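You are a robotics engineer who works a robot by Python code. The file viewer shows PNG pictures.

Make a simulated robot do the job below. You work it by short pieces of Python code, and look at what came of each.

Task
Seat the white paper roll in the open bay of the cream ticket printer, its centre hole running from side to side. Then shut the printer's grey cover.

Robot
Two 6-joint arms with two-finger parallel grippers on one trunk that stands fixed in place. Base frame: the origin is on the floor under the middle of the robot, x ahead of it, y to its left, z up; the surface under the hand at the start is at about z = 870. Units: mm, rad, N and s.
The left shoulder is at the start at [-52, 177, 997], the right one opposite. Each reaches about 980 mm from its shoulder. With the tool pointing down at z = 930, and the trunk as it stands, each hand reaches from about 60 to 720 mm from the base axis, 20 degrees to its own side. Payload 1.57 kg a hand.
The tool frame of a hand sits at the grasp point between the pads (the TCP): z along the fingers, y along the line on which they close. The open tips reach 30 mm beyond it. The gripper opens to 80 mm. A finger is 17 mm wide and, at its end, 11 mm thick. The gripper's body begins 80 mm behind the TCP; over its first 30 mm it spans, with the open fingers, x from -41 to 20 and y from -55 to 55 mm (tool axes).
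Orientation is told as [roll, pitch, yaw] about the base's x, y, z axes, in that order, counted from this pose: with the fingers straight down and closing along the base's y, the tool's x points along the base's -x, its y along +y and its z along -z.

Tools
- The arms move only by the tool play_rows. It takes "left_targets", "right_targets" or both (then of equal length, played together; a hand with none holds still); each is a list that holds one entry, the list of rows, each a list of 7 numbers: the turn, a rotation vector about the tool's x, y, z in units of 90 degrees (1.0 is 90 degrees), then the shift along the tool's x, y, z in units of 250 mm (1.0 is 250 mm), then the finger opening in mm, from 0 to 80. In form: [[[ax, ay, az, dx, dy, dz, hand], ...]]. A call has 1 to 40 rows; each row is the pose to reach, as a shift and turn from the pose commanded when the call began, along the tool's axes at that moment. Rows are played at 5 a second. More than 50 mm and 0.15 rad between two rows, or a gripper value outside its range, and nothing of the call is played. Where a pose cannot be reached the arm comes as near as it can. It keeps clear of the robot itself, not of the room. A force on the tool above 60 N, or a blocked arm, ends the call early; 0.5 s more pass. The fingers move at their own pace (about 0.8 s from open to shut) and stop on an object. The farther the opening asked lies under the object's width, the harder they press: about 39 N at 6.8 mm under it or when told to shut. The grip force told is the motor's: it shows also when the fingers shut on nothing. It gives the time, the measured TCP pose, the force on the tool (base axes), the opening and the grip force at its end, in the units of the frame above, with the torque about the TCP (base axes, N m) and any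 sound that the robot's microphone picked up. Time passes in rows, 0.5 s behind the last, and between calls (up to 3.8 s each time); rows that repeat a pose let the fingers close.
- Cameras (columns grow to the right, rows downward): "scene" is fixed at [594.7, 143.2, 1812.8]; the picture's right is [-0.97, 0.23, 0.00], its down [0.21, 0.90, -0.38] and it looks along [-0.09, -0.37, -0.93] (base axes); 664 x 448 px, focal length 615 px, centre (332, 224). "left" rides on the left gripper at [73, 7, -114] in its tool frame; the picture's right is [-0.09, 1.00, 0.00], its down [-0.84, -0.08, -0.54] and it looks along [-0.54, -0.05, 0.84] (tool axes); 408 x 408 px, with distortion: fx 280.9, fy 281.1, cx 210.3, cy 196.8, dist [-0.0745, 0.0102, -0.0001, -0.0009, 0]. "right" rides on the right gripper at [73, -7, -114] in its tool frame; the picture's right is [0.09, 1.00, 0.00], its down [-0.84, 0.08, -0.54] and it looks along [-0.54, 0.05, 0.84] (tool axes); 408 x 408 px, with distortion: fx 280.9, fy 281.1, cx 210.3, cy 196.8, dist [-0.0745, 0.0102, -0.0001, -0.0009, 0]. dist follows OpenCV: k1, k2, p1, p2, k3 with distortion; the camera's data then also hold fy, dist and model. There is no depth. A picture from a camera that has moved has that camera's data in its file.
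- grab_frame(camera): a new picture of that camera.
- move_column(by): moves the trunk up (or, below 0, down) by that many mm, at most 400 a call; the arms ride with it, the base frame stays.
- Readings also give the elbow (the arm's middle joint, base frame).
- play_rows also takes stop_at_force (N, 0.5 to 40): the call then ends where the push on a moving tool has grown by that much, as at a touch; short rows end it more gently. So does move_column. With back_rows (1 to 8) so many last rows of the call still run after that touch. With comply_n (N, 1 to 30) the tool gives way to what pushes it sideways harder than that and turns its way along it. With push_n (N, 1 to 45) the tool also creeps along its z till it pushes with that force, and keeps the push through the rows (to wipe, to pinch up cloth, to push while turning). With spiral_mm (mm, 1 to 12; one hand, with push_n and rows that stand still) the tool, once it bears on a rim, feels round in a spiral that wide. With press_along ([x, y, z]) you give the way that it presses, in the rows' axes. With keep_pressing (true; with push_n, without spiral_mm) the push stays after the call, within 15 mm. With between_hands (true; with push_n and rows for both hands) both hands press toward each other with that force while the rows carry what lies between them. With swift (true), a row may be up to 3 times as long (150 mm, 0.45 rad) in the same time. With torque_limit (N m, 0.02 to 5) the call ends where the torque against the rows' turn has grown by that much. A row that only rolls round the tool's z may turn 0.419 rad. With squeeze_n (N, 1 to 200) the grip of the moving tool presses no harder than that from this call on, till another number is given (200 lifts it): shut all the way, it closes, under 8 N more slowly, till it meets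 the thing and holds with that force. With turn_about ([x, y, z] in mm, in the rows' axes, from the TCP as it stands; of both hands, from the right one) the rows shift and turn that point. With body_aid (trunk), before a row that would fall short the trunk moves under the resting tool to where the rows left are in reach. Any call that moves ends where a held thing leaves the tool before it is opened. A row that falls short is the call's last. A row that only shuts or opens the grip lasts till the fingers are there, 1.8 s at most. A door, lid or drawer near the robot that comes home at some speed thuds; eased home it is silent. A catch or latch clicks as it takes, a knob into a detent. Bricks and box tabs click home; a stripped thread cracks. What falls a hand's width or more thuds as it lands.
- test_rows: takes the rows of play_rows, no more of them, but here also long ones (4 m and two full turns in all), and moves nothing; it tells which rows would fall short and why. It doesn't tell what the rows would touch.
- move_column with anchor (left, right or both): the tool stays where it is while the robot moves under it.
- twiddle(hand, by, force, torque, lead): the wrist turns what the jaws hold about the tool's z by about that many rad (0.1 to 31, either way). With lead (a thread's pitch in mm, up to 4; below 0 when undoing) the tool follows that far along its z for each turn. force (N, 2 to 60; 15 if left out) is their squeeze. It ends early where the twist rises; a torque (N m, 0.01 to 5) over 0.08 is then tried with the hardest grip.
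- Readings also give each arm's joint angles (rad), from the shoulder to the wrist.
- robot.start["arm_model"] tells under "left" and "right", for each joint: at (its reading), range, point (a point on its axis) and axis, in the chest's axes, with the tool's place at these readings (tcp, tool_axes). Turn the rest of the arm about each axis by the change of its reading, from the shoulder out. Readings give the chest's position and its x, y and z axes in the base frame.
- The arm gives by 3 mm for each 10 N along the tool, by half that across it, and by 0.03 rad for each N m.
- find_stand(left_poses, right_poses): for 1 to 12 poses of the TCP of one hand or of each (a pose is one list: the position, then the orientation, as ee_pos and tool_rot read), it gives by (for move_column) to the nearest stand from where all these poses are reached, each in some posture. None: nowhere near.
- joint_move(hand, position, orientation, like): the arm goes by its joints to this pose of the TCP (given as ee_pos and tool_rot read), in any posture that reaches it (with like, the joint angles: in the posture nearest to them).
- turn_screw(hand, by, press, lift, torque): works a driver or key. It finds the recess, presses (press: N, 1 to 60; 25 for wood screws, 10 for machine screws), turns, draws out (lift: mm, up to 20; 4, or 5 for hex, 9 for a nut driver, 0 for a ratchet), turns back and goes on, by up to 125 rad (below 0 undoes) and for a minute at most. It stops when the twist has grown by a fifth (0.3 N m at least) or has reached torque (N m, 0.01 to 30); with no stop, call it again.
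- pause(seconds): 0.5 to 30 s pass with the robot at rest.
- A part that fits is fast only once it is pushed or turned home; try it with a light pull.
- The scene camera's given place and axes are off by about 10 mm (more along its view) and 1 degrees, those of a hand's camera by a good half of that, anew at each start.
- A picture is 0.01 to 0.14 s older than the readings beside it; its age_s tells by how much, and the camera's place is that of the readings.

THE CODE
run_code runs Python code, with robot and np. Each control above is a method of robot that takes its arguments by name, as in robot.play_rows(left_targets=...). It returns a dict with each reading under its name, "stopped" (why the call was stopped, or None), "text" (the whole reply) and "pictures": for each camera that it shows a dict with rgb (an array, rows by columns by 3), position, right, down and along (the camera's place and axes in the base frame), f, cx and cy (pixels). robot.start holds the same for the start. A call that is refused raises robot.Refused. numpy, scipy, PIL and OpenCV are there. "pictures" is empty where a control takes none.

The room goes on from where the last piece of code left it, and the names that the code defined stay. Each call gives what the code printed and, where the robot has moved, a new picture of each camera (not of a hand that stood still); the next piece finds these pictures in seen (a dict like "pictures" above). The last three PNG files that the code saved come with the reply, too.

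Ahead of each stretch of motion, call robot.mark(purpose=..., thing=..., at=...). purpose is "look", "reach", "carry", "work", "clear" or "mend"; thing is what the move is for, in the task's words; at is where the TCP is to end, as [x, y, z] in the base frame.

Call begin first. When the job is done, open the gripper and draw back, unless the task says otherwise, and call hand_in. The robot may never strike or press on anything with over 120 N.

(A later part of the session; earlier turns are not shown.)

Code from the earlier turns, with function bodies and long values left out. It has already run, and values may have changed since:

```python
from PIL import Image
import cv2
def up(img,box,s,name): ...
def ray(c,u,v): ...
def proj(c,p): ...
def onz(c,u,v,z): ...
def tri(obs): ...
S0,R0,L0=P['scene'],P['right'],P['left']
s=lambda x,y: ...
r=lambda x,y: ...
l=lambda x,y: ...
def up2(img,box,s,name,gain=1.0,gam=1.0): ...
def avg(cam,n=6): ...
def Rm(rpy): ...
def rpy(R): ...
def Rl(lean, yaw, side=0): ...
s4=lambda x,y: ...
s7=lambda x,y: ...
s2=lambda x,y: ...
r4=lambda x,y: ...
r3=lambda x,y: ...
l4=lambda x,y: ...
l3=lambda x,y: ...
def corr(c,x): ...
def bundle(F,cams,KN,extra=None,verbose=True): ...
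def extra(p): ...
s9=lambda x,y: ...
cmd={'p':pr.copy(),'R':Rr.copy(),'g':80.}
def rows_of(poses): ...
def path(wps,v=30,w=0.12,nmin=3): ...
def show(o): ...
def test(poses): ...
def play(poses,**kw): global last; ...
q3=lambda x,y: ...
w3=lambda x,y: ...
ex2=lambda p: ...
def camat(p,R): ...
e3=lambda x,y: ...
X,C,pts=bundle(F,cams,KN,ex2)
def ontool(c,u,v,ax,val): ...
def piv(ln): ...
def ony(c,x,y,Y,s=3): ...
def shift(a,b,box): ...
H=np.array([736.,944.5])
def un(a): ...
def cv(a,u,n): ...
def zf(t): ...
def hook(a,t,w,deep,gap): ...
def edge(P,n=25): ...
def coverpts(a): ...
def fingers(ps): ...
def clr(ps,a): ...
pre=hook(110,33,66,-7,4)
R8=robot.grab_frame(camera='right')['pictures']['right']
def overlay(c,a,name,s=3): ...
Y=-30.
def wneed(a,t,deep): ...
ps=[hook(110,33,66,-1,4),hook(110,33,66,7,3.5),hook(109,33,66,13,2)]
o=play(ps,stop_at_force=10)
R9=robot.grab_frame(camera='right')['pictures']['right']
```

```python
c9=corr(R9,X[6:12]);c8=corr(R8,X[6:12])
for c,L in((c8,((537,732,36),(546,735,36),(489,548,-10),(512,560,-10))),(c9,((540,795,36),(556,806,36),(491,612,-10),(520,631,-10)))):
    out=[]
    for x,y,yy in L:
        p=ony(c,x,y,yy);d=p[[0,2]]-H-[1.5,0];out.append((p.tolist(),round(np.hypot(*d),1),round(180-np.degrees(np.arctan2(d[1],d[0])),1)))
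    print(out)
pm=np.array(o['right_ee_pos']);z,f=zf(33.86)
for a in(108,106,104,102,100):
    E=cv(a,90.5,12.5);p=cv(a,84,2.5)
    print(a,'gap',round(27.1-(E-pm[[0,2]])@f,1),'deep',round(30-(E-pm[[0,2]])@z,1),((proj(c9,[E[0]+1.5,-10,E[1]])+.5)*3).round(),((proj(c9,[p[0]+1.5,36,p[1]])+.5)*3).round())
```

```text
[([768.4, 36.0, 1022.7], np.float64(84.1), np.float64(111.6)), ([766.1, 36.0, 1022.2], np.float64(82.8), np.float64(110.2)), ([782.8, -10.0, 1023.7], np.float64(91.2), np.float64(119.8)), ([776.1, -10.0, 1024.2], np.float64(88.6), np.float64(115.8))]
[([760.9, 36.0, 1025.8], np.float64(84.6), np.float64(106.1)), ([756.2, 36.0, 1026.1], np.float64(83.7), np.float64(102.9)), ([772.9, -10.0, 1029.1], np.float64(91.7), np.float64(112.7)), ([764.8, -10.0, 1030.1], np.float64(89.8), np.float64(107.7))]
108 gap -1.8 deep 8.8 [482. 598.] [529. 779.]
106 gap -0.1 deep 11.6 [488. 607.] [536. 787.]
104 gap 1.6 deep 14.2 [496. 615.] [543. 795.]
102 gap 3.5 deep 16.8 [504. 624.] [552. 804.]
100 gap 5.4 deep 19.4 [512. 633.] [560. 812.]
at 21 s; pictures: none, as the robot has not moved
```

```python
cmd['p']=np.array([738.8,-30,1027.5]);cmd['R']=Rl(33.2,90)
ps=[]
for a in range(101,54,-3):
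    t=33.2+1.8*(104-a)/48;w=float(np.clip(52.7-(92-a),25.7,52.7));ps.append(hook(a,t,w,14,2.2 if a>90 else 1.5))
robot.mark(purpose='work',thing="printer's grey cover",at=ps[-1][0].round().tolist())
o=play(ps,stop_at_force=14);print(ps[-1][0])
R10=robot.grab_frame(camera='right')['pictures']['right']
overlay(corr(R10,X[6:12]),56,'a.png')
```

```text
{'stopped': None, 't': 24.1, 'right_ee_pos': [677.9, -28.3, 1031.9], 'right_tool_rot': [-0.614, 0.003, 1.573], 'right_contact_force': [-0.2, 0.2, 0.0], 'right_wrist_torque': [-0.02, -0.04, -0.01], 'right_gripper_width': 27.4, 'right_finger_force': 0.1, 'right_joint angles': [-0.255, 0.52, 0.0, 1.58, -0.234, 0.85, -1.23], 'right_elbow': [153.6, -132.8, 1266.4], "right joints allow a turn about the tool's z of": [4.189, -1.745], 'chest position': [-82.4, 0.1, 1001.1]}
[ 677.28141321  -30.         1033.11415177]
at 24 s; pictures: scene, right, a.png
```

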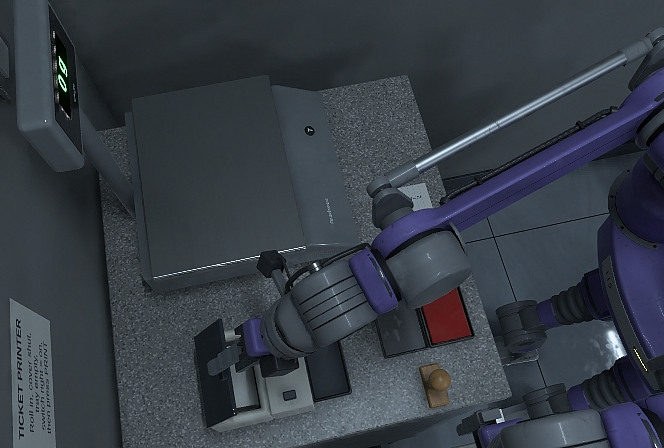

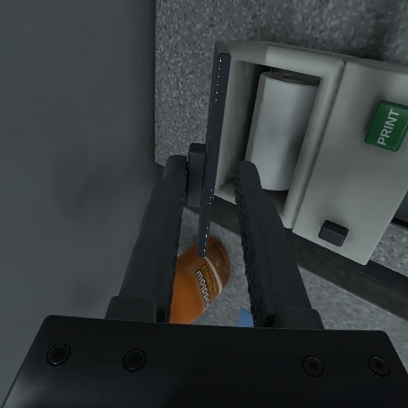

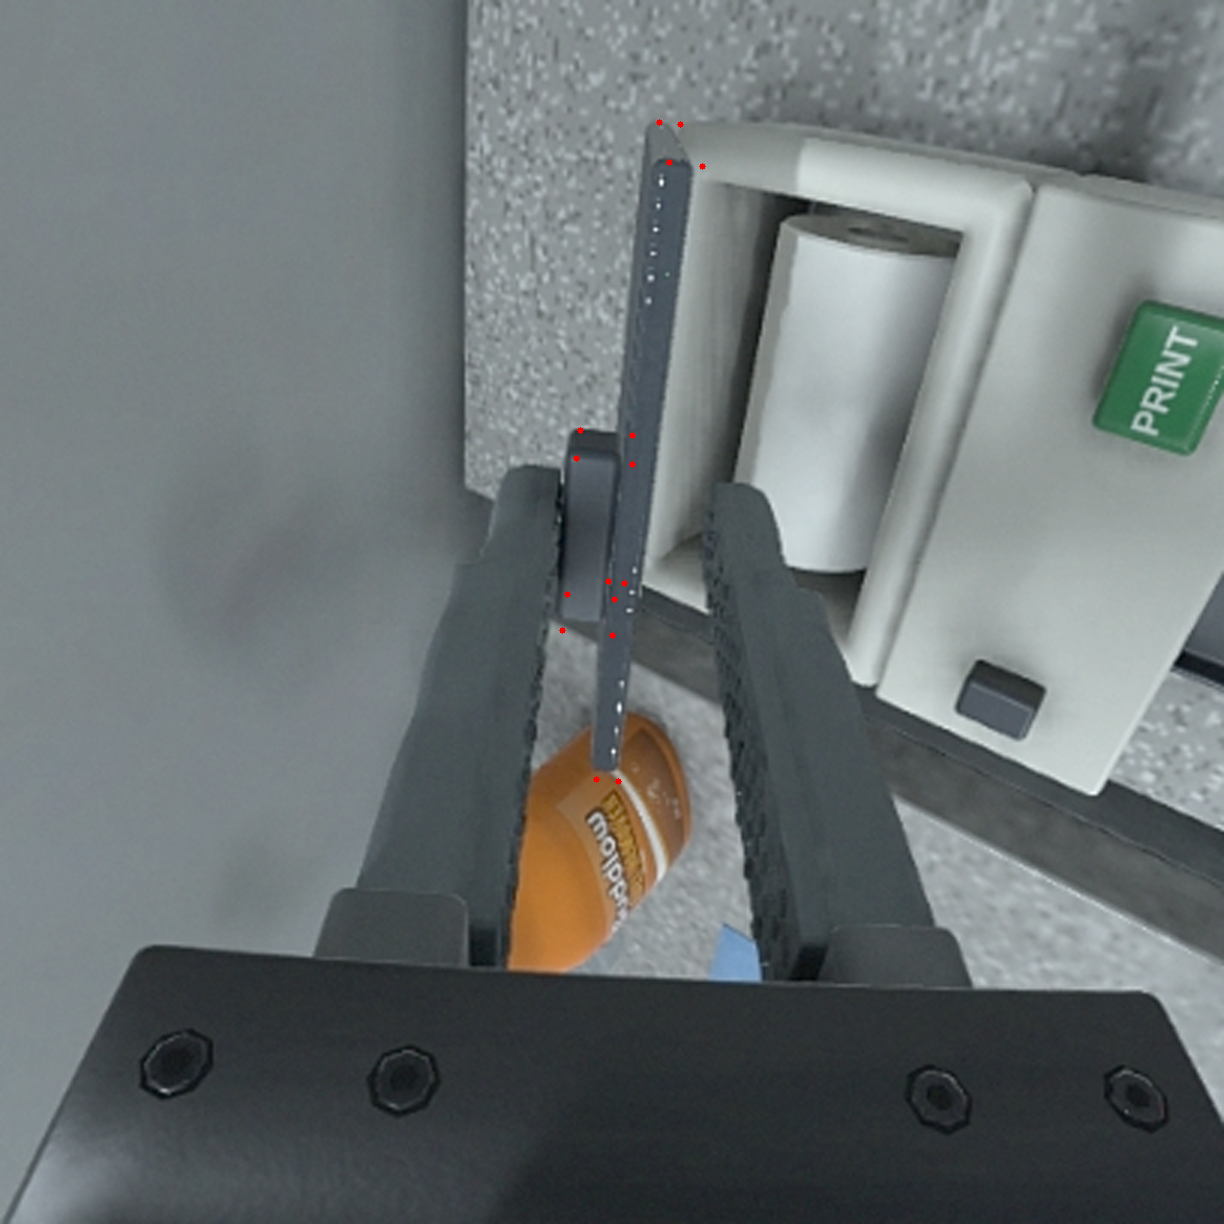

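```python
def tipon(a,t,w,u,n):
    z,f=zf(t);p=cv(a,u,n)-w/2*f-30*z
    return (np.array([p[0],Y,p[1]]),Rl(t,90),w+1.5)
ps=[]
for a in list(np.arange(53,7,-3.))+[5.5,3.5,2,.5,-1,-2.5,-4]:
    t=np.interp(a,[8,56],[10,35]);u=np.interp(a,[41,56],[83,76.5])
    ps.append(tipon(a,t,25.7,u,14))
test(ps)
robot.mark(purpose='work',thing="printer's grey cover",at=tipon(0,10,25.7,83,14)[0].round().tolist())
o=play(ps,stop_at_force=7);print(len(ps),tipon(0,10,25.7,83,14)[0])
R11=robot.grab_frame(camera='right')['pictures']['right']
overlay(corr(R11,X[6:12]),0,'a.png')
```

```text
every row is in reach
{'stopped': "stopped in row 22 (right hand): the force on the tool changed by as much as was asked; the commanded pose now lies on the row's line, as far along as the tool got", 't': 29.0, 'right_ee_pos': [637.2, -29.5, 987.1], 'right_tool_rot': [-0.176, 0.005, 1.572], 'right_contact_force': [-0.3, -0.7, 0.3], 'right_wrist_torque': [-0.01, -0.05, -0.04], 'right_gripper_width': 27.4, 'right_finger_force': 0.2, 'right_joint angles': [-0.236, 0.691, 0.0, 1.477, -0.079, 1.265, -1.326], 'right_elbow': [194.5, -125.0, 1229.4], "right joints allow a turn about the tool's z of": [4.189, -1.571], 'chest position': [-82.4, 0.1, 1001.0]}
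  > heard: click
  > stopped in row 22 (right hand): the force on the tool changed by as much as was asked; the commanded pose now lies on the row's line, as far along as the tool got
23 [635.13577504 -30.         985.81285351]
at 29 s; pictures: scene, right, a.png
```

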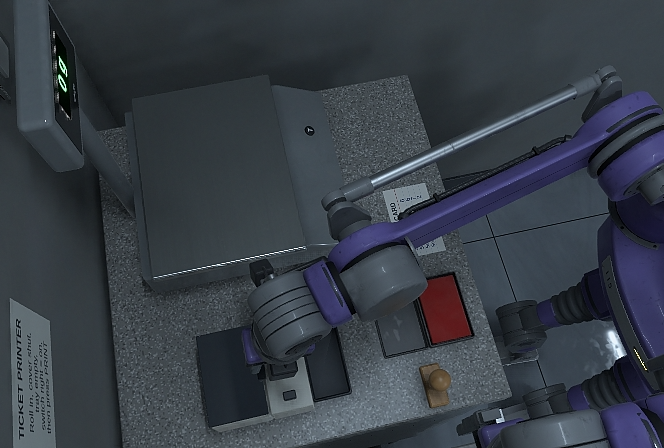

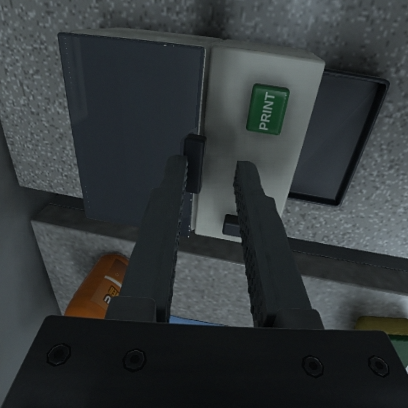

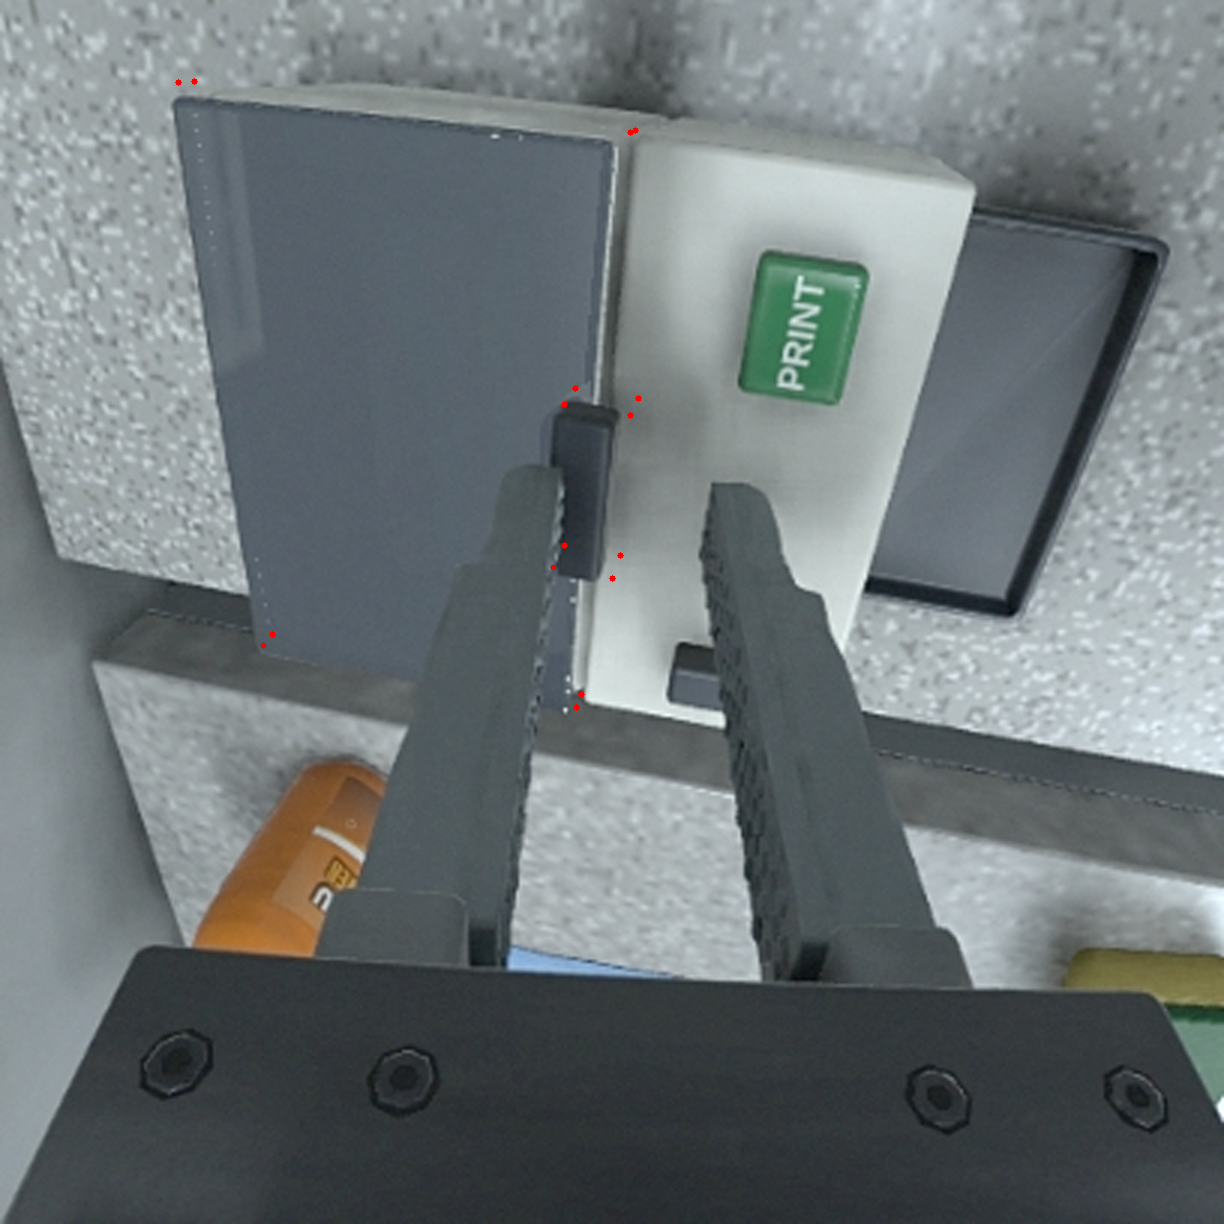

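```python
cmd['p']=np.array([635.5,-30,986.5]);cmd['R']=Rl(10,90)
robot.mark(purpose='clear',thing="printer's grey cover",at=[540,-150,1120])
ps=path([([625,-36,1030],Rl(10,90),50),([540,-150,1120],Rl(10,90),80)],v=28)
o=play(ps)
R12=robot.grab_frame(camera='right')['pictures']['right']
S12=robot.grab_frame(camera='scene')['pictures']['scene']
up2(R12['rgb'],(0,60,220,300),5,'a.png',1.4,.7)
a=np.concatenate([S0['rgb'][300:440,150:360],S12['rgb'][300:440,150:360]],0)
up2(a,(0,0,210,280),4,'b.png',1.5,.7)
print('switch',shift(S0['rgb'],S12['rgb'],(278,385,304,405)),'print',shift(S0['rgb'],S12['rgb'],(268,322,296,352)),'tray',shift(S0['rgb'],S12['rgb'],(335,375,360,405)),'pad',shift(S0['rgb'],S12['rgb'],(400,265,480,360)))
```

```text
{'stopped': None, 't': 31.3, 'right_ee_pos': [540.7, -150.0, 1121.9], 'right_tool_rot': [-0.181, -0.001, 1.573], 'right_contact_force': [-0.2, -0.1, 0.3], 'right_wrist_torque': [0.02, -0.03, 0.01], 'right_gripper_width': 78.5, 'right_finger_force': 0.0, 'right_joint angles': [-0.054, 0.284, 0.0, 1.306, -0.017, 1.253, -1.515], 'right_elbow': [88.6, -171.4, 1310.2], "right joints allow a turn about the tool's z of": [4.538, -1.396], 'chest position': [-82.4, -0.0, 1001.1]}
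switch (array([-1.3,  0.4], dtype=float32), 0.88) print (array([-1.41,  0.48], dtype=float32), 0.8) tray (array([-1.21,  0.2 ], dtype=float32), 0.99) pad (array([-0.06, -0.13], dtype=float32), 0.99)
at 31 s; pictures: scene, right, a.png, b.png
```

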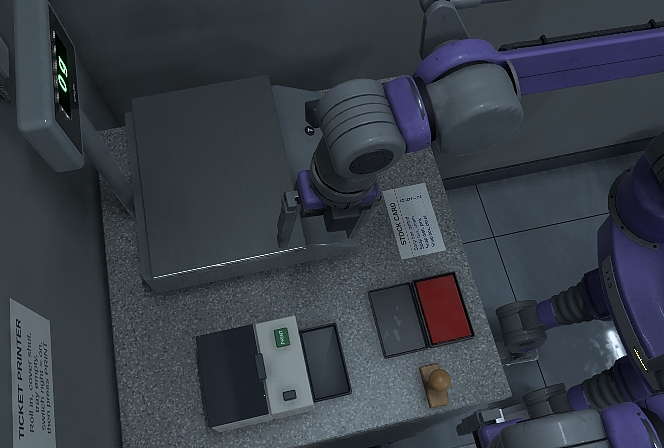

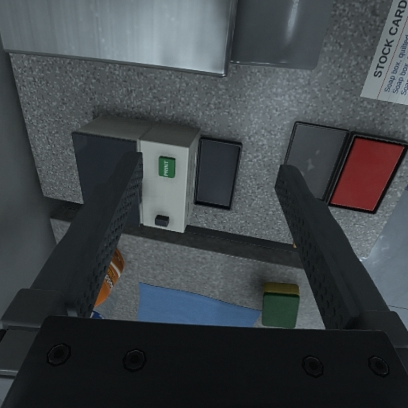

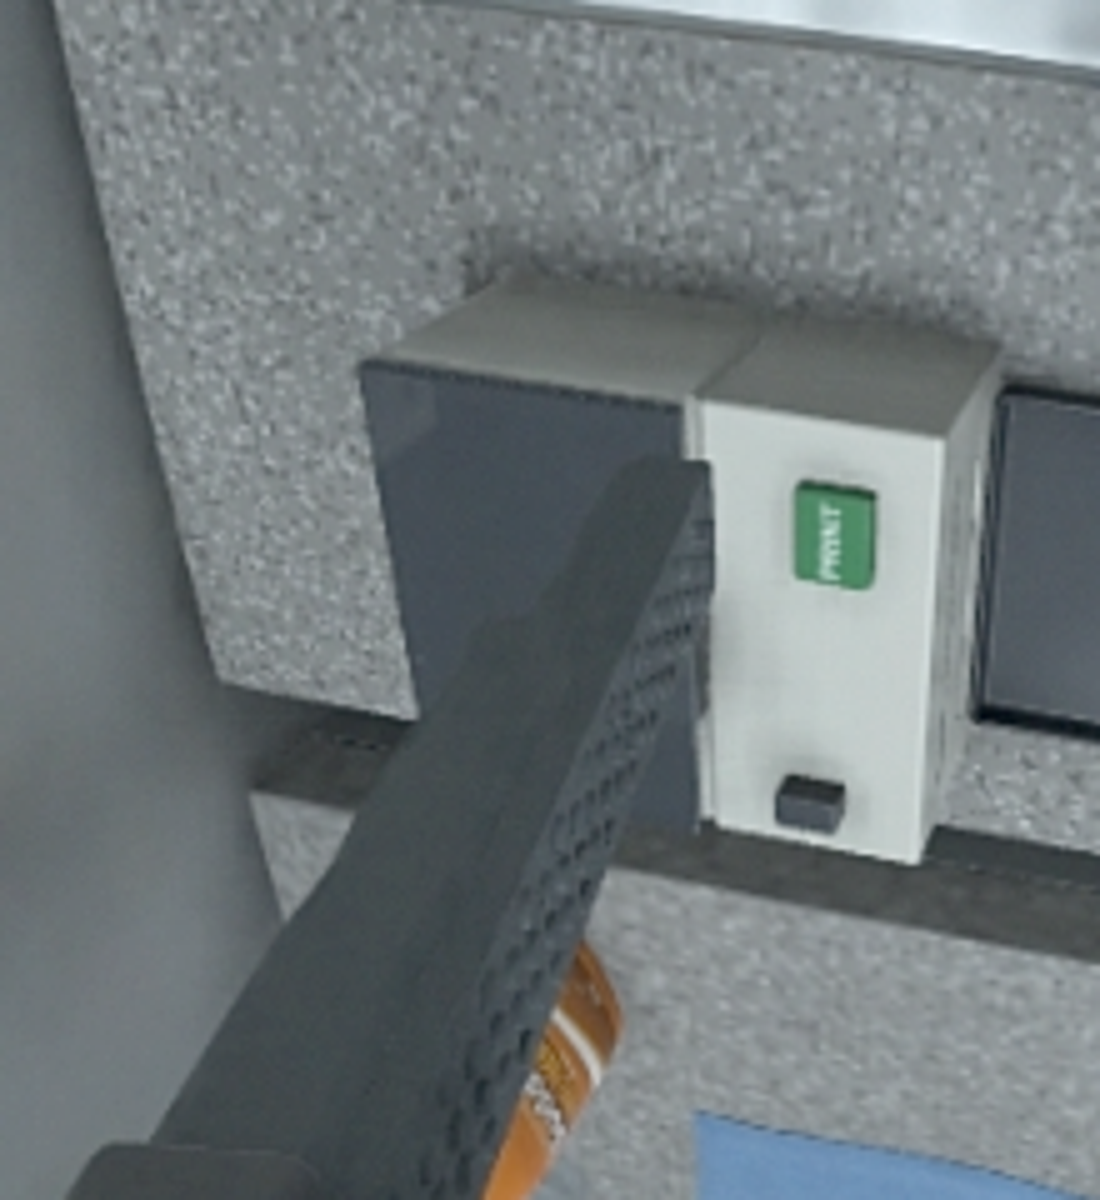

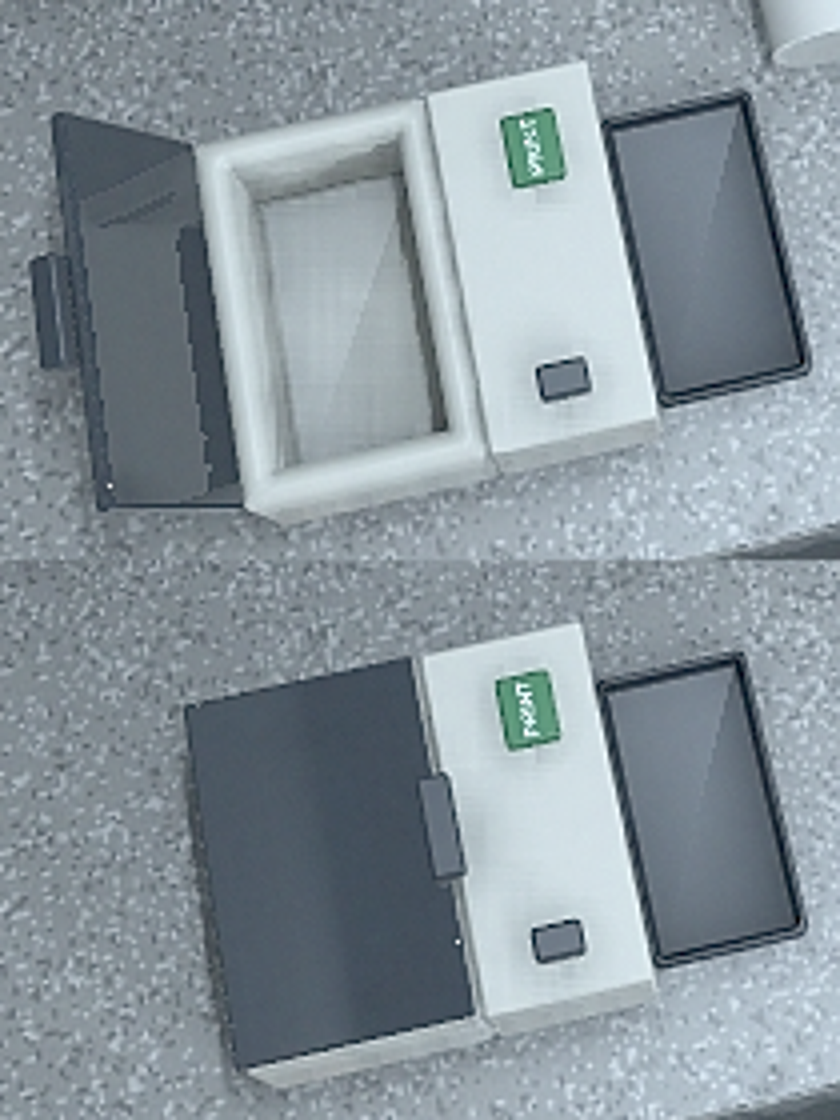

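Request:
hand_in()

```text
Handed in.
```

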